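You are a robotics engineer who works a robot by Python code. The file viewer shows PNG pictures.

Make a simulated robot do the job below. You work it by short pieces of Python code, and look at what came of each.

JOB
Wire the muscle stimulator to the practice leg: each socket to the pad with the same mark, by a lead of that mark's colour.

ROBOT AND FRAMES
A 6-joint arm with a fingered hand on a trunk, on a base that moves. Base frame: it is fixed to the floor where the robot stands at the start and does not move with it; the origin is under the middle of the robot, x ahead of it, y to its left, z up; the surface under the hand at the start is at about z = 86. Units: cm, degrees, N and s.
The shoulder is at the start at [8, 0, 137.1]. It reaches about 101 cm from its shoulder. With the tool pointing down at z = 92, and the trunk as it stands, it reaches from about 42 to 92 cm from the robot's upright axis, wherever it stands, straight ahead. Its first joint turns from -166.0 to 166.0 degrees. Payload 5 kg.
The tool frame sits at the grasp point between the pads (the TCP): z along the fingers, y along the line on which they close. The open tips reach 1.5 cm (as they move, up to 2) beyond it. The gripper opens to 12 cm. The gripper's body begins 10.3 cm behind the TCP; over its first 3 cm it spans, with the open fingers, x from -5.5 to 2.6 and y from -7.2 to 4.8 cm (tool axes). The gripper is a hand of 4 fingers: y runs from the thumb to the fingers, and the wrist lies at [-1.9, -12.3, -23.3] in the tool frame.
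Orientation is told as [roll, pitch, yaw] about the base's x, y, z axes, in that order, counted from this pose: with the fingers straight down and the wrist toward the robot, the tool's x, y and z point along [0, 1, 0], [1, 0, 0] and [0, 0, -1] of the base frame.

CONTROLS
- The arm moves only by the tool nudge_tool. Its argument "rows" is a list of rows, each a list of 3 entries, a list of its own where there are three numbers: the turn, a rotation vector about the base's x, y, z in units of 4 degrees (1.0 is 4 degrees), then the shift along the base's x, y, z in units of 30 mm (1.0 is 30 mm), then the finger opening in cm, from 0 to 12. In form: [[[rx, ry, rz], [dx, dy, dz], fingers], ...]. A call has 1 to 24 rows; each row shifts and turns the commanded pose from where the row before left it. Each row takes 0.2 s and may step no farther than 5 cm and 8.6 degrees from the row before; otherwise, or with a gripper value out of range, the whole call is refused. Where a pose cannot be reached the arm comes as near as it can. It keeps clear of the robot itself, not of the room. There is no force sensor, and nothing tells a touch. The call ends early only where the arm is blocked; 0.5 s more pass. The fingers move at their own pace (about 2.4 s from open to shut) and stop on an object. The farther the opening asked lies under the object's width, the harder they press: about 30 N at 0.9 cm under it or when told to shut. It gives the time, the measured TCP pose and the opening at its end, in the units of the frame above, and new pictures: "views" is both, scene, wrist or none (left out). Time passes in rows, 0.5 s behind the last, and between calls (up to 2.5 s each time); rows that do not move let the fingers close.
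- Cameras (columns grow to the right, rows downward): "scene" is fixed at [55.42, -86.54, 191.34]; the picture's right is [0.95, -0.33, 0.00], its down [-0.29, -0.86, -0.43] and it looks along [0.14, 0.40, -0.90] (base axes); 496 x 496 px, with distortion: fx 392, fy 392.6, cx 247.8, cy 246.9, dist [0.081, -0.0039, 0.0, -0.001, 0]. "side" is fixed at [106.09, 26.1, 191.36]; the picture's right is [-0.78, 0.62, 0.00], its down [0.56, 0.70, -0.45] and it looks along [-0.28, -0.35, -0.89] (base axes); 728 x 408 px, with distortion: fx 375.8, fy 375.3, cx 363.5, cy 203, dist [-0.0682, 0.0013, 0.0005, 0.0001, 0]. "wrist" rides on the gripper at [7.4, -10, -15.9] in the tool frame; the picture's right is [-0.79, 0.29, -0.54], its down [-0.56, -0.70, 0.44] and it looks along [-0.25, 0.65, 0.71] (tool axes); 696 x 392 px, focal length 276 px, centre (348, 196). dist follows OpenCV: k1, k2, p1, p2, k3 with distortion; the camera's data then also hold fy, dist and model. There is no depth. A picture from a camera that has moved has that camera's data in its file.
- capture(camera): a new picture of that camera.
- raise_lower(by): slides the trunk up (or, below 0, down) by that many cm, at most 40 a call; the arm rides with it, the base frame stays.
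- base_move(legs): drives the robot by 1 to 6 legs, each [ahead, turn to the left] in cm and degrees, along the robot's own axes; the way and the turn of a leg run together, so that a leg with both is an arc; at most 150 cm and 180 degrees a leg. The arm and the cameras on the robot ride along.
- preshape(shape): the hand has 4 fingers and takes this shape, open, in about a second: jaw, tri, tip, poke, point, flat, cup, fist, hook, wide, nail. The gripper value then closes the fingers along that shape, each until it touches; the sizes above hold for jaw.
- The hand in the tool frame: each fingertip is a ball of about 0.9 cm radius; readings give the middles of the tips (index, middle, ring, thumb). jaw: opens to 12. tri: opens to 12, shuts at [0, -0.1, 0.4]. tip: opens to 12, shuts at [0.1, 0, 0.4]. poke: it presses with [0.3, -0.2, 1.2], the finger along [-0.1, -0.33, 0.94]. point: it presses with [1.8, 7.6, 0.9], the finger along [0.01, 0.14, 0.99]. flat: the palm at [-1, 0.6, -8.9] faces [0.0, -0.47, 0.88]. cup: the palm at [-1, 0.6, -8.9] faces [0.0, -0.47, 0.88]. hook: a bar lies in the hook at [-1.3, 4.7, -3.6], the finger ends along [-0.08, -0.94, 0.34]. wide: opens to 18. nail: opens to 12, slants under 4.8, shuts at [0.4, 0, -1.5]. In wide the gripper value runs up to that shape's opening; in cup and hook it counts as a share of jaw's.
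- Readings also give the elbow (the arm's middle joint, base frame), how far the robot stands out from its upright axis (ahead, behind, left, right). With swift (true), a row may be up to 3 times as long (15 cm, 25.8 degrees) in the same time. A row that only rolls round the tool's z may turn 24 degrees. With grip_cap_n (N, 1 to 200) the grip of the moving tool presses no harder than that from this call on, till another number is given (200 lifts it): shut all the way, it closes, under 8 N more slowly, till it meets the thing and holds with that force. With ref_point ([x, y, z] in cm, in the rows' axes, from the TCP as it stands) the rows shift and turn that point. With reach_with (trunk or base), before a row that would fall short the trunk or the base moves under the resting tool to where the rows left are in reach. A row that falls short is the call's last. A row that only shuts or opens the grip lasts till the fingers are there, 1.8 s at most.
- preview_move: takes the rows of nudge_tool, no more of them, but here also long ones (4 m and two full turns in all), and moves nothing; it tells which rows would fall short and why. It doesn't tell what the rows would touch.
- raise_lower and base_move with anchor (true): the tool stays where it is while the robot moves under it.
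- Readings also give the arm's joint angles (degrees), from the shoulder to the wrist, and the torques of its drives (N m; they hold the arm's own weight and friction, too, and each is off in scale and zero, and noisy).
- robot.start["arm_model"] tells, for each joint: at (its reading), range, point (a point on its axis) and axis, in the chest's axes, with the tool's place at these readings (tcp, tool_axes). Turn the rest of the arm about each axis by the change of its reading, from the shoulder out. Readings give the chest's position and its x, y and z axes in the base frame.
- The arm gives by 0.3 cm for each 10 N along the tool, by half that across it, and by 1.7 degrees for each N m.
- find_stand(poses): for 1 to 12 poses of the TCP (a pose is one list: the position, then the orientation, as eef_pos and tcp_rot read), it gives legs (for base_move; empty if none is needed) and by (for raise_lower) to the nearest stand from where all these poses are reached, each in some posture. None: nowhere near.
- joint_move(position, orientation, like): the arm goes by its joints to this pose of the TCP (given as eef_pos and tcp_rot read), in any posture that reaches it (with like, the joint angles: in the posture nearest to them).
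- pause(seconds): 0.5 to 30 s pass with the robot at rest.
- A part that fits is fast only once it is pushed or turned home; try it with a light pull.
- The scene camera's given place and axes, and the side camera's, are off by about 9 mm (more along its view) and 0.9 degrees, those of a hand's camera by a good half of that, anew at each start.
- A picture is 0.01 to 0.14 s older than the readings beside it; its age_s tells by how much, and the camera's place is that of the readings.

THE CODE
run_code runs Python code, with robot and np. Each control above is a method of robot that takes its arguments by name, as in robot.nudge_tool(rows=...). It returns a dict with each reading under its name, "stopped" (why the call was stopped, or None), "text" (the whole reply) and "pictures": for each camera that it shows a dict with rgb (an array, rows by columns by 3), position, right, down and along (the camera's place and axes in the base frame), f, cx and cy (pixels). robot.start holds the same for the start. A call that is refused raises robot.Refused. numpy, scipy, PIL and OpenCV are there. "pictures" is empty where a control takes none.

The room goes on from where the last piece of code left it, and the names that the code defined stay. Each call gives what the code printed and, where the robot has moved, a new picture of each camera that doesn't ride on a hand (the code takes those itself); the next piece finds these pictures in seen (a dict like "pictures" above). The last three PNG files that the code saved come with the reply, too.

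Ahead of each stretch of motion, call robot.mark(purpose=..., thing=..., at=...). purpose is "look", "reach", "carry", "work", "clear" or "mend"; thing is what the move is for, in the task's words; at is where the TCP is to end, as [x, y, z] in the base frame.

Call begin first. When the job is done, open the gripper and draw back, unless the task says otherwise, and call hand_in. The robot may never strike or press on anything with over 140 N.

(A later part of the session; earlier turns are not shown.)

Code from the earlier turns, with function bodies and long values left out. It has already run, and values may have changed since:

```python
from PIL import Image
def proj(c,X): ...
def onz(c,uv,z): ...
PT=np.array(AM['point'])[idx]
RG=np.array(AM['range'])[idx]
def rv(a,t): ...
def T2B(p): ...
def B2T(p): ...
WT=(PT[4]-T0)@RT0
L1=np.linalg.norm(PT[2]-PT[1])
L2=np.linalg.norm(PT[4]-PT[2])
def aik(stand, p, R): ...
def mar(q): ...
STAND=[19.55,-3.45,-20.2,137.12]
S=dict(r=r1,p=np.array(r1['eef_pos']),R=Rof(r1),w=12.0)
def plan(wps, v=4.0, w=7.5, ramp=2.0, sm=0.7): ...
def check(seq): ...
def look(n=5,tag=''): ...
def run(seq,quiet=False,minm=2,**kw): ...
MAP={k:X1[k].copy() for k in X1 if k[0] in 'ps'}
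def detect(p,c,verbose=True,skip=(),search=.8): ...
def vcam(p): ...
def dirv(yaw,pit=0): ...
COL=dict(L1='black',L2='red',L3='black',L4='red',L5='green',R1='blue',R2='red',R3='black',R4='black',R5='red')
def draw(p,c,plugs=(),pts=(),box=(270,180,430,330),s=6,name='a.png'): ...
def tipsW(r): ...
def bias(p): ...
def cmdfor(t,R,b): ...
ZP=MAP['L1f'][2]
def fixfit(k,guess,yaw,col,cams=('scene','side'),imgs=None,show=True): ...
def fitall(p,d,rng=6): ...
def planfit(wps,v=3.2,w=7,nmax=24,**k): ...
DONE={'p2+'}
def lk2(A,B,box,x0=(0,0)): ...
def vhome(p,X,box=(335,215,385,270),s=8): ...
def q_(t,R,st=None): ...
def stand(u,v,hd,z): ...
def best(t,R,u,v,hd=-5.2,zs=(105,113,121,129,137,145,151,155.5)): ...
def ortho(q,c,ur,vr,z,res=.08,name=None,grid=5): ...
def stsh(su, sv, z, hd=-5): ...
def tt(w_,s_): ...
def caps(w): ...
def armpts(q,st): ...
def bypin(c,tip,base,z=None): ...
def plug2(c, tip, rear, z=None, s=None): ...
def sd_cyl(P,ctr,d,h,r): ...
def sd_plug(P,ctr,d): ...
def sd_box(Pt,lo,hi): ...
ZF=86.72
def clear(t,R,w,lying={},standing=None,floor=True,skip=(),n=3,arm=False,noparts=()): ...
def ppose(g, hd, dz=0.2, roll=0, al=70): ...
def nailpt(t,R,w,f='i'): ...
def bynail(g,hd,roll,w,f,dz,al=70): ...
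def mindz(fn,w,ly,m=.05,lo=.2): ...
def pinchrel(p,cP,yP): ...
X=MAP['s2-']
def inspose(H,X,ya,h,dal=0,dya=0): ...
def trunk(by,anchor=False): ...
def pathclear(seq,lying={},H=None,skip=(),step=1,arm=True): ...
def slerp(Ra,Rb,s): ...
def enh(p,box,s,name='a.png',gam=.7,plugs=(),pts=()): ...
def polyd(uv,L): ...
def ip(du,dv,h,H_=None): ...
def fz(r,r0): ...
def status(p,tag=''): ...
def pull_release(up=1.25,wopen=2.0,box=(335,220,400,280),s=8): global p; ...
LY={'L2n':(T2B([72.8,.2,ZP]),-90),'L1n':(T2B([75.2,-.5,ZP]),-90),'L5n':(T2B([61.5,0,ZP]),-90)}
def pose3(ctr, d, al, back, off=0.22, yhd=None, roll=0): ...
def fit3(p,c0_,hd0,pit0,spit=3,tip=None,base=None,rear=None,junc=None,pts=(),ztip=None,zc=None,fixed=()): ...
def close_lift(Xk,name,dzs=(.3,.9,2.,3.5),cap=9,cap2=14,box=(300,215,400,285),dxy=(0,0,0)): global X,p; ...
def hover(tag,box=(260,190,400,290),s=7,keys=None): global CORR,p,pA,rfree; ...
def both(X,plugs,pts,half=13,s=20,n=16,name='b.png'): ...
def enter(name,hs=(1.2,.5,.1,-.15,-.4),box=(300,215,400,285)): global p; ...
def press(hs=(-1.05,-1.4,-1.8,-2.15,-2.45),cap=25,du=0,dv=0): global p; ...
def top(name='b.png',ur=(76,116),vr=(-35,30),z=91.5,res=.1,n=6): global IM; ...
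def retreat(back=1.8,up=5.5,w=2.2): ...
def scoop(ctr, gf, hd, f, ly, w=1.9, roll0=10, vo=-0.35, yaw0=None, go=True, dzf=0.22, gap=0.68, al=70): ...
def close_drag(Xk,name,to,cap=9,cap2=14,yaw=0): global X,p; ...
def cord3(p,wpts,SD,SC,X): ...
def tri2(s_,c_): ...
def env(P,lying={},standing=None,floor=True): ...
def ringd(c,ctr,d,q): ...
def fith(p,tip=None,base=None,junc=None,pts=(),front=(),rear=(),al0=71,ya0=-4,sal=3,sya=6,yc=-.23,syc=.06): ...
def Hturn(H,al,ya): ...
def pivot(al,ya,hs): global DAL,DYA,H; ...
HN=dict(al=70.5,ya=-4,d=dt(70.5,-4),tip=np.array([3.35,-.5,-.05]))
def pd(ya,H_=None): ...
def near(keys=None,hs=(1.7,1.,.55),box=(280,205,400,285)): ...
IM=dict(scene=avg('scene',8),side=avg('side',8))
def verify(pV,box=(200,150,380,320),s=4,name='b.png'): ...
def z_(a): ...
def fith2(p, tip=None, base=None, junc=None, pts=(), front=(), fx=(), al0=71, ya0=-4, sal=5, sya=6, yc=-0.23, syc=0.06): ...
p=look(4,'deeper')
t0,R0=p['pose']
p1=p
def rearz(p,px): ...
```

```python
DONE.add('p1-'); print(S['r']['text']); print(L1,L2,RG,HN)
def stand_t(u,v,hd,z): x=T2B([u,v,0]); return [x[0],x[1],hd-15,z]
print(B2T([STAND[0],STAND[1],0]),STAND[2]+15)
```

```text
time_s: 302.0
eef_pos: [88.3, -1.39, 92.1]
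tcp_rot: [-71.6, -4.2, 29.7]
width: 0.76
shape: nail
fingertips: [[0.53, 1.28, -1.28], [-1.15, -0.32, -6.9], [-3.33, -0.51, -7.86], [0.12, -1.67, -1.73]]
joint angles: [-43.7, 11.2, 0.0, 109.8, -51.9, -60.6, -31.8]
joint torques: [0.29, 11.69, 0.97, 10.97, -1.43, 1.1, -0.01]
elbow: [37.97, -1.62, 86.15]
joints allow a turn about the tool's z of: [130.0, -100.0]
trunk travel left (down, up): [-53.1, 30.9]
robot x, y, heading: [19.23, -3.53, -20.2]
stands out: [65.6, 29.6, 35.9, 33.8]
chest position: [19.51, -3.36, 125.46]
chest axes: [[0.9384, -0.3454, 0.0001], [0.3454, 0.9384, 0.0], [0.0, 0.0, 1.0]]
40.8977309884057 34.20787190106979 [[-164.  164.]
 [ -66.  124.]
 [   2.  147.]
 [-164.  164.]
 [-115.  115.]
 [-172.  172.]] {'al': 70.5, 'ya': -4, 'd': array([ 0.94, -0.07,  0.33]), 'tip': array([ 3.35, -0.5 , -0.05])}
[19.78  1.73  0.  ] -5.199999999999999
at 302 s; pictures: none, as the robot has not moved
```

```python
Hh=dict(HN); Hh['c']=Hh['tip']-2.75*Hh['d']; Hh['back']=.58
order=['s3-','s4+','s4-','sEMG','sREF']
for i,k in enumerate(order):
    st=set(DONE)|set(order[:i])|{'p3-','p4+','p4-'}
    for al in(70.5,64):
        H_=Hturn(Hh,al,-4); o=[]
        for ya in(100,105,110,115,120,125,130):
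            t,R=inspose(H_,MAP[k],ya,-1.6); c=clear(t,R,.5,{},standing=st,n=1)[0]; c2=clear(t+[0,0,.3],R,2.0,{},standing=st,n=1)[0]; W=B2T(t+R@WT)
            o.append('%d:%.1f %s/%s|%.1f'%(ya,c[0],c[1],c[2],c2[0]))
        print(k,al,o)
    t,R=inspose(Hh,MAP[k],116,-1.6); print('   wrist',B2T(t+R@WT))
t,R=inspose(Hh,MAP['s1+'],12,-1.6); print('s1+ wrist',B2T(t+R@WT)); print(PT[1])
for ya in(0,5,10,15,20,25,30,35,40): print(ya,clear(*inspose(Hh,MAP['s1+'],ya,-1.6),.5,{},n=2),clear(*inspose(Hh,MAP['s1+'],ya,-1.3),2,{},n=1))
```

```text
s3- 70.5 ['100:-1.6 leg/cam|-1.3', '105:-1.6 leg/cam|-1.3', '110:-1.2 leg/cam|-1.1', '115:0.5 leg/cam|0.5', '120:0.8 stim/idx1|1.1', '125:0.8 stim/idx1|1.1', '130:-0.1 stim/cam|-0.1']
s3- 64 ['100:-0.9 p3+/cam|-0.9', '105:-0.1 p3+/cam|-0.1', '110:0.4 leg/cam|0.6', '115:0.8 stim/idx1|0.9', '120:0.8 stim/idx1|1.1', '125:0.8 stim/idx1|1.2', '130:0.3 stim/cam|0.5']
   wrist [ 93.7  -24.5  102.19]
s4+ 70.5 ['100:-1.6 leg/cam|-1.3', '105:-1.6 leg/cam|-1.3', '110:-0.4 leg/cam|-0.4', '115:0.8 stim/idx1|0.9', '120:0.8 stim/idx1|1.1', '125:0.8 stim/idx1|1.1', '130:0.8 stim/idx1|1.1']
s4+ 64 ['100:0.2 s3-/idx1|-0.0', '105:0.4 leg/cam|0.3', '110:0.7 leg/cam|0.6', '115:0.8 stim/idx1|0.9', '120:0.8 stim/idx1|1.2', '125:0.8 stim/idx1|1.2', '130:0.8 stim/idx1|1.2']
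   wrist [ 93.85 -28.7  102.19]
s4- 70.5 ['100:-1.6 leg/cam|-1.3', '105:-1.4 leg/cam|-1.2', '110:-0.0 leg/cam|-0.0', '115:0.8 stim/idx1|0.9', '120:0.8 stim/idx1|0.9', '125:0.8 stim/idx1|1.0', '130:0.8 stim/idx1|1.1']
s4- 64 ['100:0.2 s4+/idx1|-0.1', '105:0.4 leg/cam|0.3', '110:0.7 s4+/idx1|0.6', '115:0.8 stim/idx1|0.9', '120:0.8 stim/idx1|1.1', '125:0.8 stim/idx1|1.2', '130:0.8 stim/idx1|1.2']
   wrist [ 94.   -32.88 102.19]
sEMG 70.5 ['100:-1.6 leg/cam|-1.3', '105:-1.6 leg/cam|-1.3', '110:-1.6 leg/cam|-1.3', '115:-1.6 leg/cam|-1.3', '120:-1.6 leg/cam|-1.3', '125:-1.6 leg/cam|-1.3', '130:-1.0 leg/cam|-0.9']
sEMG 64 ['100:0.2 s4-/idx1|-0.0', '105:0.4 leg/cam|0.3', '110:0.4 leg/cam|0.6', '115:0.4 leg/cam|0.7', '120:0.4 leg/cam|0.7', '125:0.4 leg/cam|0.7', '130:0.5 leg/cam|0.8']
   wrist [ 94.16 -37.07 102.19]
sREF 70.5 ['100:-1.6 leg/cam|-1.3', '105:-1.6 leg/cam|-1.3', '110:-1.6 leg/cam|-1.3', '115:-1.6 leg/cam|-1.3', '120:-1.6 leg/cam|-1.3', '125:-1.6 leg/cam|-1.3', '130:-0.7 leg/cam|-0.7']
sREF 64 ['100:0.2 sEMG/idx1|-0.0', '105:0.4 leg/cam|0.3', '110:0.4 leg/cam|0.6', '115:0.4 leg/cam|0.7', '120:0.4 leg/cam|0.7', '125:0.4 leg/cam|0.7', '130:0.5 leg/cam|0.8']
   wrist [ 94.31 -41.27 102.19]
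s1+ wrist [ 88.93  33.73 102.19]
[7.99 0.02 0.01]
0 [(0.81, 'stim', 'idx1'), (3.18, 's1-', 'idx1')] [(1.12, 'stim', 'th1')]
5 [(0.81, 'stim', 'idx1'), (3.24, 's1-', 'th1')] [(1.12, 'stim', 'th1')]
10 [(0.81, 'stim', 'idx1'), (3.14, 's1-', 'th1')] [(1.12, 'stim', 'th1')]
15 [(0.81, 'stim', 'idx1'), (2.67, 'leg', 'cam')] [(1.12, 'stim', 'th1')]
20 [(0.81, 'stim', 'idx1'), (1.32, 'leg', 'cam')] [(1.12, 'stim', 'th1')]
25 [(-0.12, 'leg', 'cam'), (0.81, 'stim', 'idx1')] [(-0.11, 'leg', 'cam')]
30 [(-1.61, 'leg', 'cam'), (0.81, 'stim', 'idx1')] [(-1.31, 'leg', 'cam')]
35 [(-1.61, 'leg', 'cam'), (0.81, 'stim', 'idx1')] [(-1.31, 'leg', 'cam')]
40 [(-1.61, 'leg', 'cam'), (-0.37, 'p1-', 'cam')] [(-1.31, 'leg', 'cam')]
at 302 s; pictures: none, as the robot has not moved
```

```python
ST0=list(STAND)
def legto(st,d,turn):
    h=np.radians(st[2]+turn/2); return [st[0]+d*np.cos(h),st[1]+d*np.sin(h),st[2]+turn,st[3]]
def ztab(st,t,R,zs=range(116,157,4)):
    o=[]
    for z in zs:
        s_=list(st[:3])+[z]; q=aik(s_,t,R)
        if q is None: o.append('%d:--'%z); continue
        A,ra=armpts(q,s_); c=min((v-ra).min() for v in env(A).values()); o.append('%d:%d/%d/%.0f'%(z,mar(q),abs(q[4]),c))
    return ' '.join(o)
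for d,turn in((5,-12),):
    st=legto(ST0,d,turn); print(d,turn,B2T([st[0],st[1],0]))
    for k,ya,al in(('s3-',121,70.5),('s4+',118,70.5),('s4-',118,70.5),('sEMG',112,63),('sREF',112,63),('s1+',12,70.5),('p3-',55,70.5),('p4+',55,70.5),('p4-',88,70.5),('p1+',55,70.5),('pEMG',80,70.5),('pREF',60,70.5)):
        print(k,ztab(st,*inspose(Hturn(Hh,al,-4),MAP[k],ya,-1.6)))
    for u,v,hd in((65.5,-17,90),(70,-15,90),(68,5,90),(68,5,160),(68,5,180),(66,51,100)):
        print((u,v,hd),ztab(st,*ppose(T2B([u,v,0]),hd)))
```

```text
5 -12 [24.68  0.76  0.  ]
s3- 116:19/95/0 120:20/94/3 124:16/93/3 128:9/91/4 132:1/89/5 136:-- 140:-- 144:-- 148:-- 152:-- 156:--
s4+ 116:19/95/1 120:20/94/3 124:15/93/5 128:8/91/6 132:0/89/7 136:-- 140:-- 144:-- 148:-- 152:-- 156:--
s4- 116:17/97/3 120:15/96/6 124:9/94/7 128:0/92/7 132:-- 136:-- 140:-- 144:-- 148:-- 152:-- 156:--
sEMG 116:17/97/5 120:19/95/8 124:16/93/9 128:8/91/9 132:-- 136:-- 140:-- 144:-- 148:-- 152:-- 156:--
sREF 116:17/97/8 120:13/95/9 124:-- 128:-- 132:-- 136:-- 140:-- 144:-- 148:-- 152:-- 156:--
s1+ 116:37/77/-2 120:39/75/1 124:40/74/5 128:42/72/6 132:36/70/7 136:20/68/8 140:-- 144:-- 148:-- 152:-- 156:--
p3- 116:15/67/1 120:18/61/3 124:22/54/4 128:26/48/6 132:31/42/7 136:36/36/8 140:42/31/9 144:44/26/9 148:30/22/9 152:12/20/9 156:-7/20/9
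p4+ 116:7/70/4 120:10/63/5 124:14/56/7 128:19/49/8 132:24/43/8 136:30/37/9 140:36/32/9 144:40/28/9 148:27/25/9 152:11/23/9 156:-6/23/9
p4- 116:21/93/1 120:23/91/3 124:25/89/4 128:26/88/6 132:28/86/7 136:23/84/8 140:17/83/9 144:10/81/10 148:3/79/10 152:-3/78/10 156:-3/76/10
p1+ 116:7/68/4 120:10/60/6 124:14/53/7 128:19/46/8 132:24/39/9 136:29/32/9 140:35/26/9 144:42/21/9 148:49/16/9 152:56/13/9 156:58/13/9
pEMG 116:13/67/1 120:16/60/3 124:20/53/4 128:24/47/6 132:29/40/7 136:35/34/8 140:41/29/9 144:47/24/10 148:34/20/10 152:14/17/10 156:-6/17/10
pREF 116:10/68/2 120:13/60/4 124:17/53/5 128:21/46/7 132:26/39/8 136:32/33/9 140:38/27/9 144:45/21/9 148:40/17/9 152:17/14/9 156:-4/14/9
(65.5, -17, 90) 116:-12/127/9 120:-7/122/11 124:-2/117/12 128:3/111/14 132:9/105/15 136:14/100/16 140:19/95/16 144:25/89/16 148:30/84/16 152:35/79/16 156:40/74/16
(70, -15, 90) 116:-8/123/6 120:-3/118/8 124:2/112/10 128:7/107/11 132:13/101/13 136:18/96/14 140:24/90/15 144:29/85/15 148:35/79/15 152:40/74/15 156:45/69/15
(68, 5, 90) 116:-7/122/8 120:-4/112/11 124:0/103/13 128:3/94/14 132:8/86/15 136:13/79/16 140:19/72/16 144:25/65/16 148:32/59/16 152:39/53/16 156:47/47/16
(68, 5, 160) 116:-22/137/-3 120:-19/134/-0 124:-16/131/3 128:-12/127/5 132:-8/123/8 136:-3/118/10 140:0/114/12 144:5/109/14 148:10/104/14 152:15/99/14 156:21/93/14
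(68, 5, 180) 116:-29/144/-4 120:-27/142/-2 124:-24/139/0 128:-21/136/3 132:-17/132/6 136:-12/127/9 140:-8/123/11 144:-3/118/12 148:1/113/12 152:7/107/12 156:13/101/12
(66, 51, 100) 116:11/103/8 120:16/98/9 124:22/92/10 128:28/86/12 132:34/80/14 136:40/74/15 140:46/68/16 144:52/62/16 148:58/56/16 152:65/49/16 156:60/42/16
at 302 s; pictures: none, as the robot has not moved
```

```python
wp=retreat(); seq=plan(wp,v=3); print(check(seq),pathclear(seq,LY))
r=run(seq); pV=look(4,'verify p1-'); verify(pV,box=(200,150,380,320),s=5)
robot.mark(purpose='reach',thing='black lead for 3- in the right tray',at=[float(x) for x in T2B([65.5,-17,89])])
r=trunk(22)
c0_=np.array(r['chest position']); h0=np.degrees(np.arctan2(r['chest axes'][0][1],r['chest axes'][0][0]))
r=robot.base_move(legs=[[5,-12]]); print(r['text'])
c1_=np.array(r['chest position']); h1=np.degrees(np.arctan2(r['chest axes'][0][1],r['chest axes'][0][0]))
Rz_=rv([0,0,1],h1-h0); S['p']=Rz_@(S['p']-c0_)+c1_; S['R']=Rz_@S['R']; S['r']=r; STAND[:]=[c1_[0],c1_[1],h1,c1_[2]]
print(STAND,B2T(c1_),'err',B2T(np.array(r['eef_pos'])-S['p']))
pW=look(8,'after drive'); Image.fromarray(pW['rgb']).save('a.png')
```

```text
(7, 'margin', np.float64(32.1), 'min|q6|', 61, 'maxstep', 2) ((-0.0, 'p1-', 'th1'), 0)
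t 303.9 tab [84.36 22.89 97.61] err [-0.24  0.06  0.01] [ 0.18 -0.15 -0.13] w 2.17 tips [0.39, 2.05, -1.37] [0.21, -2.13, -1.68] trunk 125.46
t 307.1 trunk 146.95 tab [ 84.4   22.76 119.57] err [-0.2  -0.07 -0.03] w 2.17 None
time_s: 308.8
eef_pos: [91.14, -16.38, 119.58]
tcp_rot: [-71.6, -4.1, 17.9]
width: 2.17
shape: nail
fingertips: [[0.39, 2.05, -1.37], [-1.06, -0.54, -5.52], [-3.35, -0.83, -6.58], [0.21, -2.13, -1.68]]
joint angles: [-46.1, 15.1, 0.0, 115.5, -50.3, -68.1, -38.7]
joint torques: [0.28, 12.44, 1.0, 10.26, -1.33, 1.17, 0.02]
elbow: [44.63, -6.47, 108.99]
trunk travel left (down, up): [-74.9, 9.1]
robot x, y, heading: [24.12, -5.55, -32.3]
stands out: [64.7, 29.6, 37.0, 33.8]
chest position: [24.12, -5.66, 147.0]
chest axes: [[0.8456, -0.5338, -0.0006], [0.5338, 0.8456, 0.0002], [0.0004, -0.0005, 1.0]]
[np.float64(24.12), np.float64(-5.66), np.float64(-32.26289605483938), np.float64(147.0)] [ 24.76   0.78 147.  ] err [-0.19 -0.02 -0.07]
at 309 s; pictures: scene, side, b.png, a.png
```

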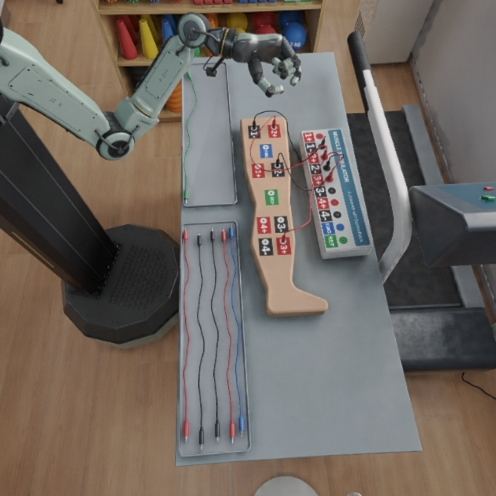

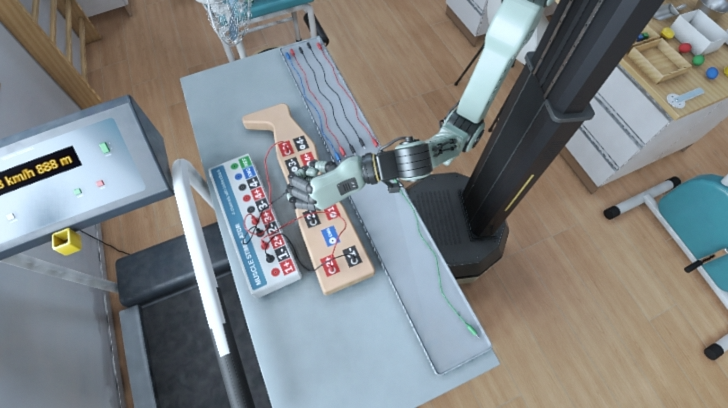

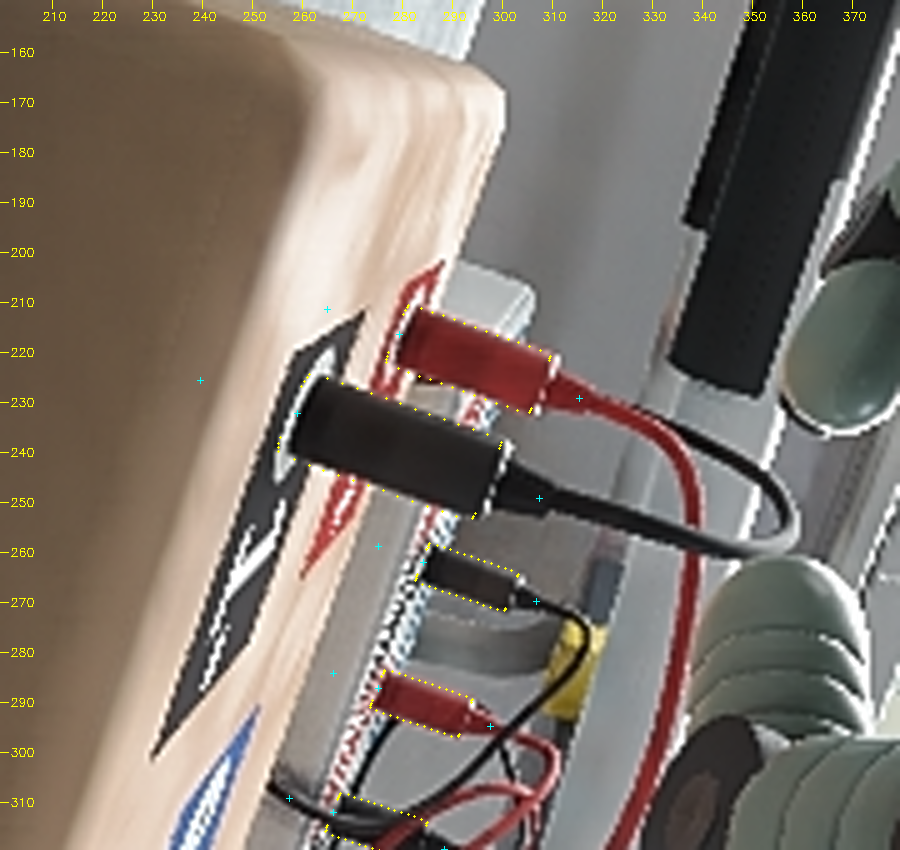

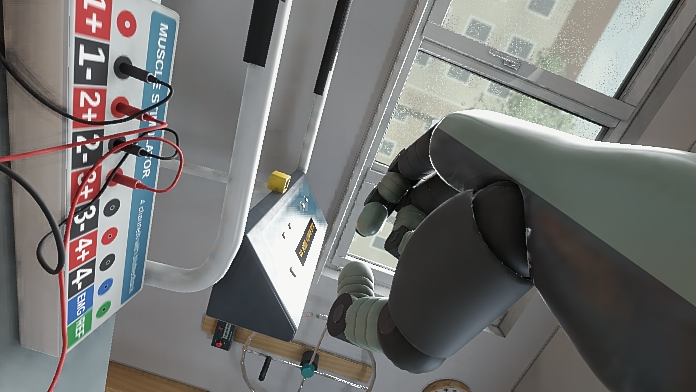

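```python
o=detect(pW,vcam(pW))
top('b.png',ur=(58,116),vr=(-75,30),z=87.3,res=.15)
fx_={}
for k,g,y in(('R5n',(61.4,-14.2),90),('R4n',(65.5,-16.2),90),('R3n',(69.4,-15.2),90),('R2n',(72.7,-15.4),90),('R1n',(75,-14.3),90)):
    fx_[k]=fixfit(k,T2B([*g,ZP]),y,COL[k[:2]],imgs=IM)
print(LY)
```

```text
s1+ [126.53  23.69] [-0.03 -0.  ] r 1.19 n 48 rms 0.007 con 129
   s1- [122.95  67.29] [-0.05  0.01] r 1.19 n 42 rms 0.005 con 113
   s2+ [119.73 106.94] [-0.03 -0.  ] r 1.19 n 42 rms 0.008 con 106
   s2- [116.71 143.  ] [-0.03  0.02] r 1.21 n 41 rms 0.019 con 81
   s3+ [114.19 176.58] [ 0.01 -0.01] r 1.19 n 38 rms 0.015 con 94
   s3- [111.53 207.18] [-0.02 -0.  ] r 1.19 n 48 rms 0.007 con 143
   s4+ [109.24 235.54] [-0.01  0.01] r 1.19 n 48 rms 0.010 con 135
   s4- [107.05 261.8 ] [-0.02  0.  ] r 1.19 n 48 rms 0.008 con 145
   sEMG [105.1  286.17] [-0.01  0.01] r 1.18 n 48 rms 0.011 con 124
   sREF [103.22 308.98] [-0.01  0.01] r 1.17 n 48 rms 0.018 con 107
R5n scene [ 61.48 -14.17] 90.0 0.6
R5n side [ 61.53 -14.14] 89.1 0.64
R4n scene [ 65.32 -16.  ] 89.2 0.85
R4n side [ 65.52 -15.92] 89.6 1.03
R3n scene [ 69.21 -14.86] 88.4 0.81
R3n side [ 69.46 -14.76] 91.7 0.93
R2n scene [ 72.8  -15.08] 88.9 0.58
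R2n side [ 72.93 -15.29] 87.5 0.68
R1n scene [ 75.24 -13.92] 87.2 0.48
R1n side [ 75.22 -14.15] 87.2 0.63
{'L5n': (array([ 59.4 , -15.92,  87.31]), -90), 'L5f': (array([74.24, 33.27, 87.31]), np.float64(105.73033532445305))}
at 309 s; pictures: b.png
```

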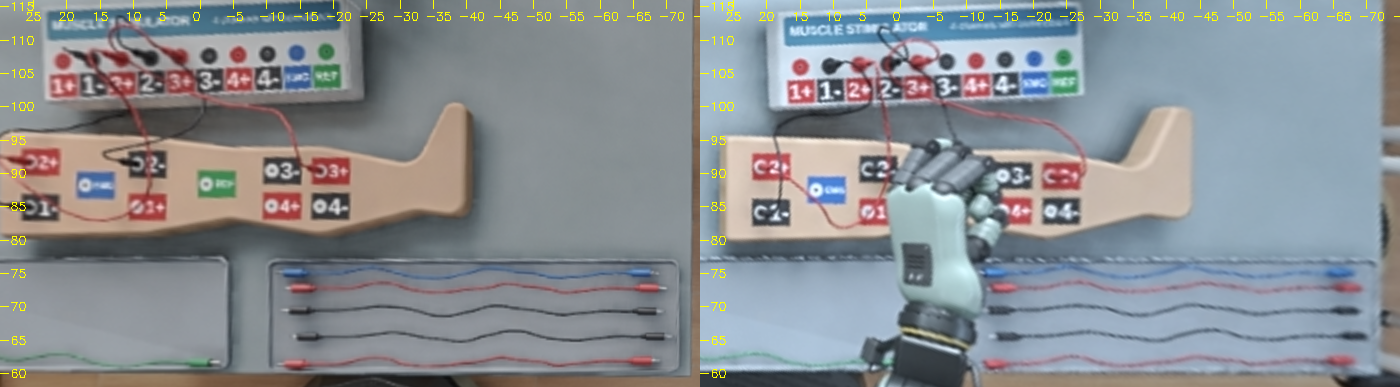

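```python
LY.update(fx_)
ly={k:v for k,v in LY.items() if k!='R4n'}; cP,yP=LY['R4n']
res=[]
for back in(.55,.9):
  for dy in(-35,-25,-15,0,15,25,35):
    for ro in(-20,-12,-6,0,6,12,20):
        g=cP-back*dirv(yP); fn=lambda dz:ppose(g,yP+dy,dz,ro)
        dz=max(mindz(fn,1.9,ly,m=.03,lo=.2+abs(ro)*.03),mindz(fn,.5,ly,m=.03,lo=.2+abs(ro)*.03))
        if dz>5: continue
        t,R=fn(dz); res.append((round(max(nailpt(t,R,.8,f)[2]-ZF for f in'it'),2),round(min(nailpt(t,R,.8,f)[2]-ZF for f in'it'),2),back,dy,ro,round(dz,2),clear(t,R,1.9,ly,floor=False,n=1)[0]))
for x in sorted(res)[:14]: print(x)
t,R=ppose(cP,90,.22); print([nailpt(t,R,.8,f)[2]-ZF for f in'it'])
```

```text
(np.float64(0.26), np.float64(0.26), 0.55, 35, 6, np.float64(0.5), (0.05, 'R3n', 'idx1'))
(np.float64(0.26), np.float64(0.26), 0.9, 35, 6, np.float64(0.5), (0.05, 'R3n', 'idx1'))
(np.float64(0.38), np.float64(0.38), 0.55, 25, 6, np.float64(0.62), (0.03, 'R3n', 'idx1'))
(np.float64(0.38), np.float64(0.38), 0.9, 25, 6, np.float64(0.62), (0.03, 'R3n', 'idx1'))
(np.float64(0.39), np.float64(0.26), 0.55, 35, 12, np.float64(0.56), (0.41, 'rimR', 'th2'))
(np.float64(0.39), np.float64(0.26), 0.9, 35, 12, np.float64(0.56), (0.41, 'rimR', 'th2'))
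(np.float64(0.49), np.float64(0.21), 0.9, -15, -6, np.float64(0.58), (0.05, 'R5n', 'th1'))
(np.float64(0.55), np.float64(0.15), 0.55, -35, -12, np.float64(0.56), (0.3, 'R5n', 'th1'))
(np.float64(0.55), np.float64(0.15), 0.55, -25, -12, np.float64(0.56), (0.19, 'R5n', 'th1'))
(np.float64(0.55), np.float64(0.15), 0.9, -35, -12, np.float64(0.56), (0.3, 'R5n', 'th1'))
(np.float64(0.55), np.float64(0.15), 0.9, -25, -12, np.float64(0.56), (0.2, 'R5n', 'th1'))
(np.float64(0.61), np.float64(0.33), 0.55, -35, -6, np.float64(0.7), (0.03, 'R5n', 'th1'))
(np.float64(0.61), np.float64(0.33), 0.9, -35, -6, np.float64(0.7), (0.03, 'R5n', 'th1'))
(np.float64(0.67), np.float64(0.27), 0.9, -15, -12, np.float64(0.68), (0.03, 'R3n', 'idx1'))
[np.float64(-0.08965510248256692), np.float64(0.04780956733328878)]
at 309 s; pictures: none, as the robot has not moved
```

```python
g=cP-.55*dirv(yP); tH,RH=ppose(g,120,3.2,8)
wp=[(tH+[0,0,7]+T2B([1,2,0]),slerp(S['R'],RH,.93),2.3),(tH,RH,2.3,.7)]
seq=planfit(wp,v=3.6,w=7.5); print(check(seq),pathclear(seq,LY))
r=run(seq); p=look(2); p=look(8,'R4n hover')
f_=fitall(p,{k:LY[k] for k in('R5n','R4n','R3n','R2n','R1n')})
Image.fromarray(p['rgb']).save('b.png')
draw(p,vcam(p),[(c_,dirv(y)) for c_,y in f_.values()],[],(200,150,440,370),4)
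```

```text
(17, 'margin', np.float64(8.5), 'min|q6|', 69, 'maxstep', 11) ((1.81, 'R4n', 'th1'), 16)
t 312.6 tab [ 65.45 -16.03  88.84] err [-0.14  0.16 -0.06] [-0.05  0.09 -0.3 ] w 2.18 tips [0.39, 2.05, -1.37] [0.21, -2.13, -1.68] trunk 147.01
R5n [ 61.45 -14.34] 90.1 36 0.07
R4n [ 65.23 -16.27] 90.3 15 0.5
R3n [ 69.2  -14.68] 87.4 11 0.12
R2n [ 72.8  -15.88] 104.5 6 0.05
R1n [ 75.01 -14.07] 87.2 0 nan
at 313 s; pictures: scene, side, b.png, a.png
```

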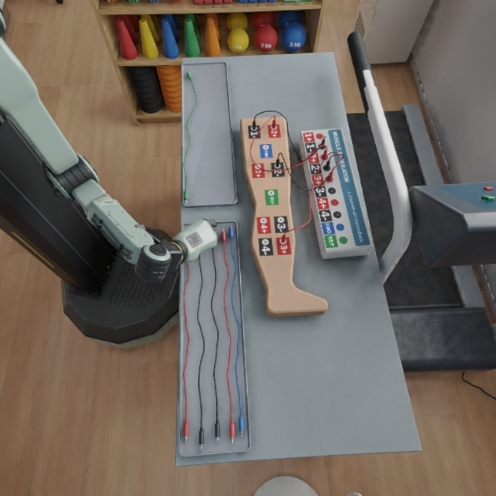

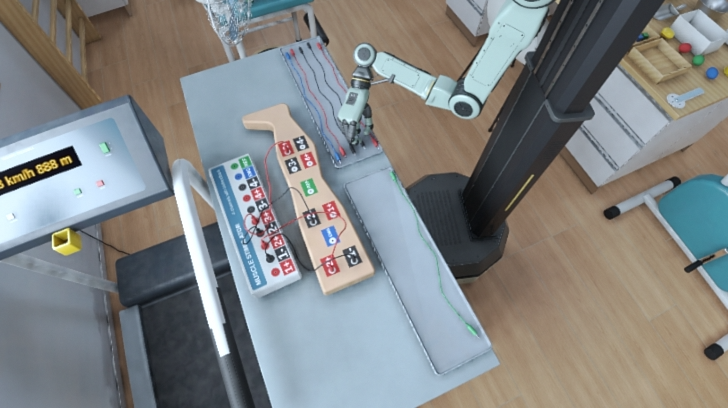

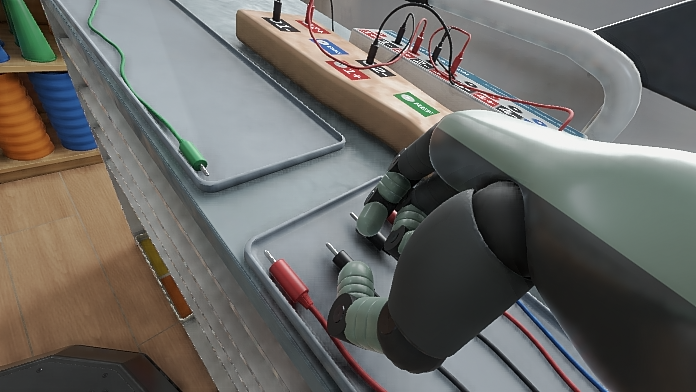

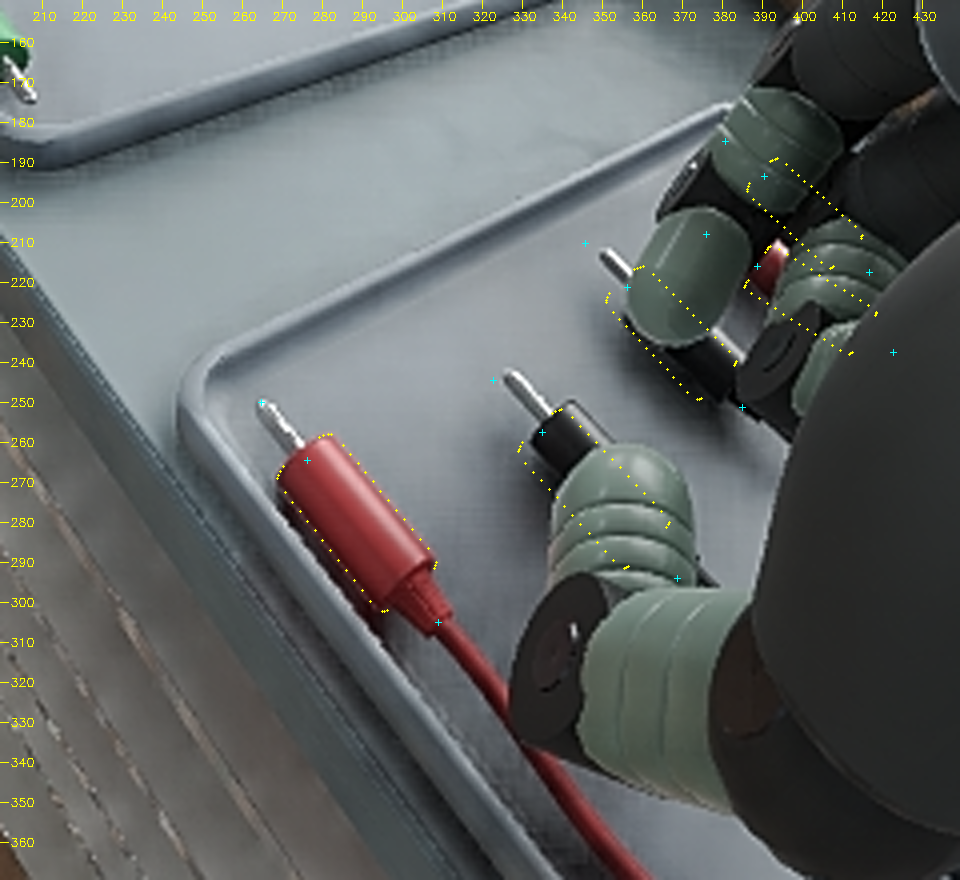

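```python
c=vcam(p); LY['R5n']=f_['R5n']
cP,yP=bypin(c,(325.6,242.0),(337.3,255.4)); LY['R4n']=(cP,yP)
tip3=onz(c,[(349.8,212.2)],ZP)[0]; LY['R3n']=(tip3-2.75*dirv(90),90.); print(B2T(LY['R3n'][0]))
draw(p,c,[(LY[k][0],dirv(LY[k][1])) for k in('R4n','R3n')],[],(310,195,400,285),10)
ly={k:v for k,v in LY.items() if k!='R4n'}
res=[]
for hd in(115,120,125):
  for ro in(4,6,8,10):
    for sd in(0,-.2):
      for w_ in(2.2,):
        g=cP-.6*dirv(yP)+sd*dirv(hd-90); fn=lambda dz:ppose(g,hd,dz,ro)
        dz=max(mindz(fn,w_,ly,m=.0,lo=.2),mindz(fn,.5,ly,m=.0,lo=.2))
        t,R=fn(dz); res.append((round(max(nailpt(t,R,.8,f)[2]-ZF for f in'it'),2),[round(nailpt(t,R,w_,f)[2]-ZF,2) for f in'it'],hd,ro,sd,round(dz,2),clear(t,R,w_,ly,floor=False,n=3)))
for x in sorted(res)[:12]: print(x)
```

```text
bypin [ 65.46 -16.21  87.31] 87.9 pin len 1.40
[ 69.49 -15.01  87.31]
(np.float64(-0.02), [np.float64(0.08), np.float64(-0.13)], 125, 8, -0.2, np.float64(0.2), [(0.07, 'R3n', 'idx1'), (0.22, 'rimR', 'th2'), (1.61, 'R5n', 'th1')])
(np.float64(0.01), [np.float64(0.13), np.float64(-0.16)], 120, 10, 0, np.float64(0.2), [(0.0, 'R3n', 'idx1'), (0.09, 'rimR', 'th2'), (1.39, 'R5n', 'th1')])
(np.float64(0.01), [np.float64(0.13), np.float64(-0.16)], 125, 10, -0.2, np.float64(0.2), [(0.19, 'R3n', 'idx1'), (0.19, 'rimR', 'th2'), (1.62, 'R5n', 'th1')])
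(np.float64(0.01), [np.float64(0.13), np.float64(-0.16)], 125, 10, 0, np.float64(0.2), [(0.09, 'R3n', 'idx1'), (0.35, 'rimR', 'th2'), (1.63, 'R5n', 'th1')])
(np.float64(0.02), [np.float64(0.12), np.float64(-0.09)], 125, 8, 0, np.float64(0.24), [(-0.0, 'R3n', 'idx1'), (0.39, 'rimR', 'th2'), (1.63, 'R5n', 'th1')])
(np.float64(0.04), [np.float64(0.11), np.float64(-0.01)], 125, 6, -0.2, np.float64(0.28), [(0.01, 'R3n', 'idx1'), (0.25, 'rimR', 'th1'), (1.62, 'R5n', 'th1')])
(np.float64(0.14), [np.float64(0.24), np.float64(0.03)], 120, 8, 0, np.float64(0.36), [(0.01, 'R3n', 'idx1'), (0.17, 'rimR', 'th1'), (1.39, 'R5n', 'th1')])
(np.float64(0.16), [np.float64(0.23), np.float64(0.11)], 120, 6, -0.2, np.float64(0.4), [(0.0, 'R3n', 'idx1'), (0.02, 'rimR', 'th1'), (1.39, 'R5n', 'th1')])
(np.float64(0.16), [np.float64(0.23), np.float64(0.11)], 125, 6, 0, np.float64(0.4), [(0.0, 'R3n', 'idx1'), (0.43, 'rimR', 'th1'), (1.64, 'R5n', 'th1')])
(np.float64(0.22), [np.float64(0.23), np.float64(0.19)], 125, 4, -0.2, np.float64(0.44), [(0.01, 'R3n', 'idx1'), (0.32, 'rimR', 'th1'), (1.63, 'R5n', 'th1')])
(np.float64(0.22), [np.float64(0.32), np.float64(0.11)], 120, 8, -0.2, np.float64(0.44), [(-0.0, 'rimR', 'th1'), (0.17, 'R3n', 'idx1'), (1.39, 'R5n', 'th1')])
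(np.float64(0.28), [np.float64(0.35), np.float64(0.23)], 120, 6, 0, np.float64(0.52), [(0.02, 'R3n', 'idx1'), (0.22, 'rimR', 'th1'), (1.41, 'R5n', 'th1')])
at 313 s; pictures: a.png
```

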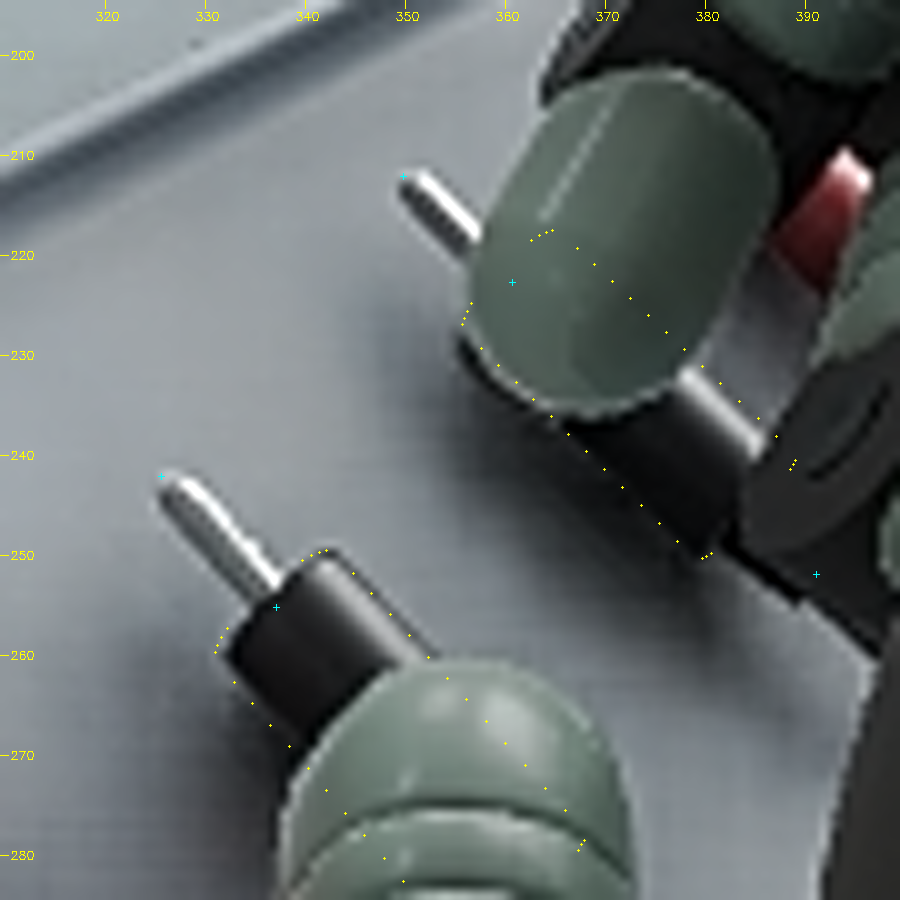

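```python
def nailgap(t,R,w,cP,yP,hw=.5):
    o=[]
    for f,sg in(('i',1),('t',-1)):
        n=nailpt(t,R,w,f); ax=R[:,0].copy(); ax[2]=0; ax/=np.linalg.norm(ax)
        o.append(round(min(sg*((n+s*ax-cP)@dirv(yP-90)) for s in(-hw,hw))-.59,2))
    return o
for hd in(117,120,123):
  for ro in(7,10):
    for sd in(0,.1):
      for w_ in(2.2,2.45):
        g=cP-.6*dirv(yP)+sd*dirv(hd-90); fn=lambda dz:ppose(g,hd,dz,ro)
        dz=max(mindz(fn,w_,ly,m=.0,lo=.3),mindz(fn,.5,ly,m=.0,lo=.3))
        t,R=fn(dz); print(hd,ro,sd,w_,round(dz,2),[float(round(nailpt(t,R,w_,f)[2]-ZF,2)) for f in'it'],nailgap(t,R,w_,cP,yP),clear(t,R,w_,LY,floor=False,n=3))
```

```text
117 7 0 2.2 0.46 [0.32, 0.15] [np.float64(0.2), np.float64(0.14)] [(-0.0, 'R3n', 'idx1'), (0.05, 'rimR', 'th1'), (0.13, 'R4n', 'th1')]
117 7 0 2.45 0.54 [0.41, 0.22] [np.float64(0.31), np.float64(0.21)] [(-0.0, 'rimR', 'th1'), (0.05, 'R3n', 'idx1'), (0.22, 'R4n', 'th1')]
117 7 0.1 2.2 0.5 [0.36, 0.19] [np.float64(0.29), np.float64(0.05)] [(0.0, 'R3n', 'idx1'), (0.04, 'R4n', 'th1'), (0.15, 'rimR', 'th1')]
117 7 0.1 2.45 0.54 [0.41, 0.22] [np.float64(0.4), np.float64(0.12)] [(0.01, 'R3n', 'idx1'), (0.08, 'rimR', 'th1'), (0.12, 'R4n', 'th1')]
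117 10 0 2.2 0.46 [0.39, 0.1] [np.float64(0.22), np.float64(0.09)] [(0.01, 'rimR', 'th2'), (0.1, 'R4n', 'th1'), (0.2, 'R3n', 'idx1')]
117 10 0 2.45 0.78 [0.74, 0.4] [np.float64(0.34), np.float64(0.16)] [(0.0, 'rimR', 'th1'), (0.23, 'R4n', 'th1'), (0.44, 'R3n', 'idx1')]
117 10 0.1 2.2 0.3 [0.23, -0.06] [np.float64(0.31), np.float64(0.0)] [(0.0, 'R4n', 'th1'), (0.02, 'R3n', 'idx1'), (0.05, 'rimR', 'th2')]
117 10 0.1 2.45 0.42 [0.38, 0.04] [np.float64(0.42), np.float64(0.07)] [(0.01, 'rimR', 'th2'), (0.08, 'R3n', 'idx1'), (0.08, 'R4n', 'th1')]
120 7 0 2.2 0.42 [0.28, 0.11] [np.float64(0.12), np.float64(0.09)] [(0.0, 'R3n', 'idx1'), (0.1, 'R4n', 'th1'), (0.18, 'rimR', 'th1')]
120 7 0 2.45 0.46 [0.33, 0.14] [np.float64(0.23), np.float64(0.16)] [(0.02, 'R3n', 'idx1'), (0.11, 'rimR', 'th1'), (0.18, 'R4n', 'th1')]
120 7 0.1 2.2 0.46 [0.32, 0.15] [np.float64(0.21), np.float64(0.01)] [(0.0, 'R3n', 'idx1'), (0.0, 'R4n', 'th1'), (0.27, 'rimR', 'th1')]
120 7 0.1 2.45 0.5 [0.37, 0.18] [np.float64(0.32), np.float64(0.08)] [(0.02, 'R3n', 'idx1'), (0.09, 'R4n', 'th1'), (0.2, 'rimR', 'th1')]
120 10 0 2.2 0.3 [0.23, -0.06] [np.float64(0.14), np.float64(0.04)] [(0.07, 'R4n', 'th1'), (0.09, 'R3n', 'idx1'), (0.1, 'rimR', 'th2')]
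120 10 0 2.45 0.3 [0.26, -0.08] [np.float64(0.25), np.float64(0.11)] [(0.03, 'rimR', 'th2'), (0.08, 'R3n', 'idx1'), (0.15, 'R4n', 'th1')]
120 10 0.1 2.2 0.3 [0.23, -0.06] [np.float64(0.23), np.float64(-0.04)] [(-0.03, 'R4n', 'th1'), (0.06, 'R3n', 'idx1'), (0.19, 'rimR', 'th2')]
120 10 0.1 2.45 0.3 [0.26, -0.08] [np.float64(0.34), np.float64(0.03)] [(0.03, 'R3n', 'idx1'), (0.05, 'R4n', 'th1'), (0.12, 'rimR', 'th2')]
123 7 0 2.2 0.38 [0.24, 0.07] [np.float64(0.04), np.float64(0.05)] [(0.01, 'R3n', 'idx1'), (0.07, 'R4n', 'th1'), (0.31, 'rimR', 'th1')]
123 7 0 2.45 0.42 [0.29, 0.1] [np.float64(0.15), np.float64(0.11)] [(0.02, 'R3n', 'idx1'), (0.15, 'R4n', 'th1'), (0.25, 'rimR', 'th1')]
123 7 0.1 2.2 0.42 [0.28, 0.11] [np.float64(0.12), np.float64(-0.04)] [(-0.03, 'R4n', 'th1'), (0.01, 'R3n', 'idx1'), (0.4, 'rimR', 'th1')]
123 7 0.1 2.45 0.46 [0.33, 0.14] [np.float64(0.23), np.float64(0.03)] [(0.02, 'R3n', 'idx1'), (0.06, 'R4n', 'th1'), (0.34, 'rimR', 'th1')]
123 10 0 2.2 0.3 [0.23, -0.06] [np.float64(0.06), np.float64(-0.0)] [(0.05, 'R4n', 'th1'), (0.14, 'R3n', 'idx1'), (0.26, 'rimR', 'th2')]
123 10 0 2.45 0.3 [0.26, -0.08] [np.float64(0.17), np.float64(0.06)] [(0.12, 'R3n', 'idx1'), (0.13, 'R4n', 'th1'), (0.19, 'rimR', 'th2')]
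123 10 0.1 2.2 0.3 [0.23, -0.06] [np.float64(0.14), np.float64(-0.08)] [(-0.05, 'R4n', 'th1'), (0.1, 'R3n', 'idx1'), (0.34, 'rimR', 'th2')]
123 10 0.1 2.45 0.3 [0.26, -0.08] [np.float64(0.25), np.float64(-0.02)] [(0.03, 'R4n', 'th1'), (0.09, 'R3n', 'idx1'), (0.27, 'rimR', 'th2')]
at 313 s; pictures: none, as the robot has not moved
```

```python
hd=121; g=cP-.62*dirv(yP)-.03*dirv(hd-90); tG,RG_=ppose(g,hd,.38,8.5); b=bias(p); print(B2T(b[0]),clear(tG,RG_,2.25,LY,n=4))
b=(b[0]*[.8,.8,0]+[0,0,-.06],b[1])
seq=plan([(*cmdfor(tG+[0,0,1.2],RG_,b),2.3),(*cmdfor(tG,RG_,b),2.3,.35)],v=2,ramp=1,sm=.3); r=run(seq); print(tipsW(r))
p=look(4,'at R4n'); pinchrel(p,cP,yP)
draw(p,vcam(p),[(LY[k][0],dirv(LY[k][1])) for k in('R4n','R3n')],[],(300,185,410,285),9)
```

```text
[-0.19  0.16 -0.07] [(-0.28, 'table', 'th1'), (0.09, 'R3n', 'idx1'), (0.13, 'R4n', 'th1'), (0.17, 'rimR', 'th1')]
t 313.7 tab [ 65.56 -16.47  86.3 ] err [-0.18  0.17  0.16] [0.04 0.16 0.01] w 2.17 tips [0.39, 2.05, -1.37] [0.3, -2.1, -1.73] trunk 147.03
[[ 67.16 -15.62  88.01]
 [ 63.73 -17.95  87.7 ]]
pinch: along -0.63  side(+=index) -0.13  dz 0.61  hand hd 121.4 plug 87.9
at 314 s; pictures: scene, side, a.png
```

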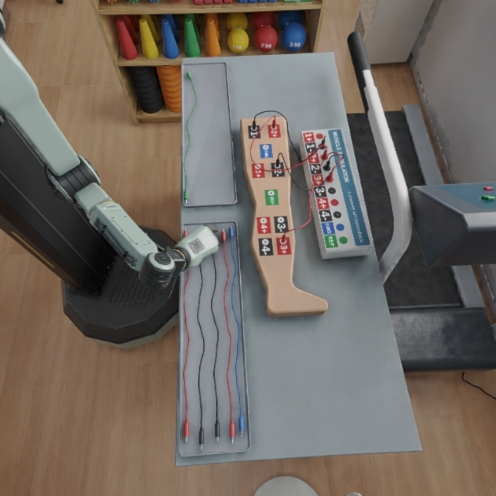

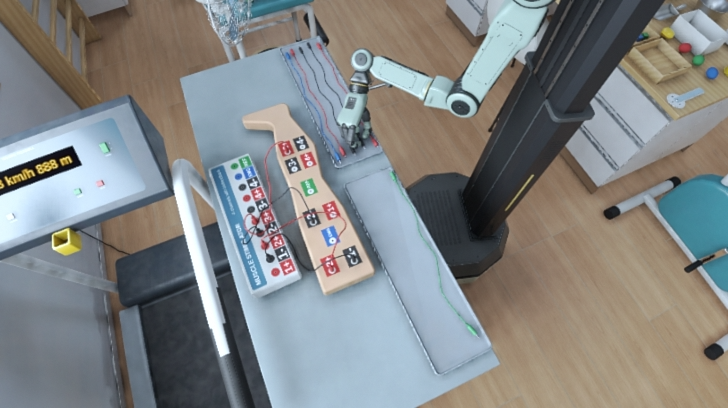

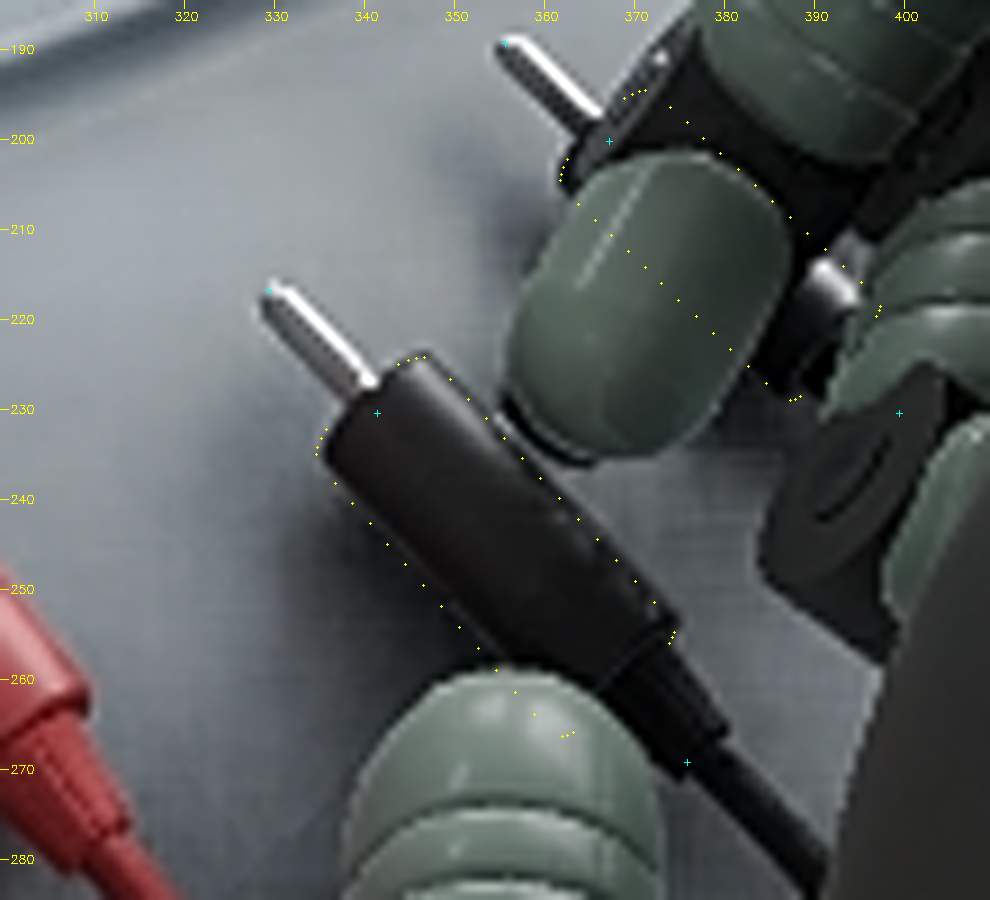

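```python
t1,R1_=ppose(g,hd,.46,5.3); t2,R2_=ppose(g-.2*dirv(hd-90),hd,.36,3.5)
print(clear(t1,R1_,2.2,LY,n=4),clear(t2,R2_,1.2,ly,n=3))
r=run([(*cmdfor(t1,R1_,b),2.3),(*cmdfor(t1,R1_,b),2.3),(*cmdfor(t2,R2_,b),0.),(*cmdfor(t2,R2_,b),0.),(*cmdfor(t2,R2_,b),0.)],grip_cap_n=9); print(tipsW(r))
p=look(4,'closed R4n'); enh(p,(300,200,400,285),9,gam=.8)
```

```text
[(-0.09, 'table', 'th1'), (-0.05, 'R3n', 'idx1'), (0.14, 'R4n', 'th1'), (0.23, 'rimR', 'th1')] [(-0.11, 'table', 'th1'), (0.13, 'R3n', 'idx1'), (0.36, 'rimR', 'th1')]
t 315.2 tab [ 65.26 -16.82  86.09] err [-0.19 -0.   -0.01] [-0.1   0.19 -0.21] w 0.8 tips [0.55, 0.96, -1.53] [0.33, -1.51, -1.75] trunk 147.01
[[ 66.   -16.38  87.77]
 [ 64.03 -17.9   87.75]]
at 315 s; pictures: scene, side, a.png
```

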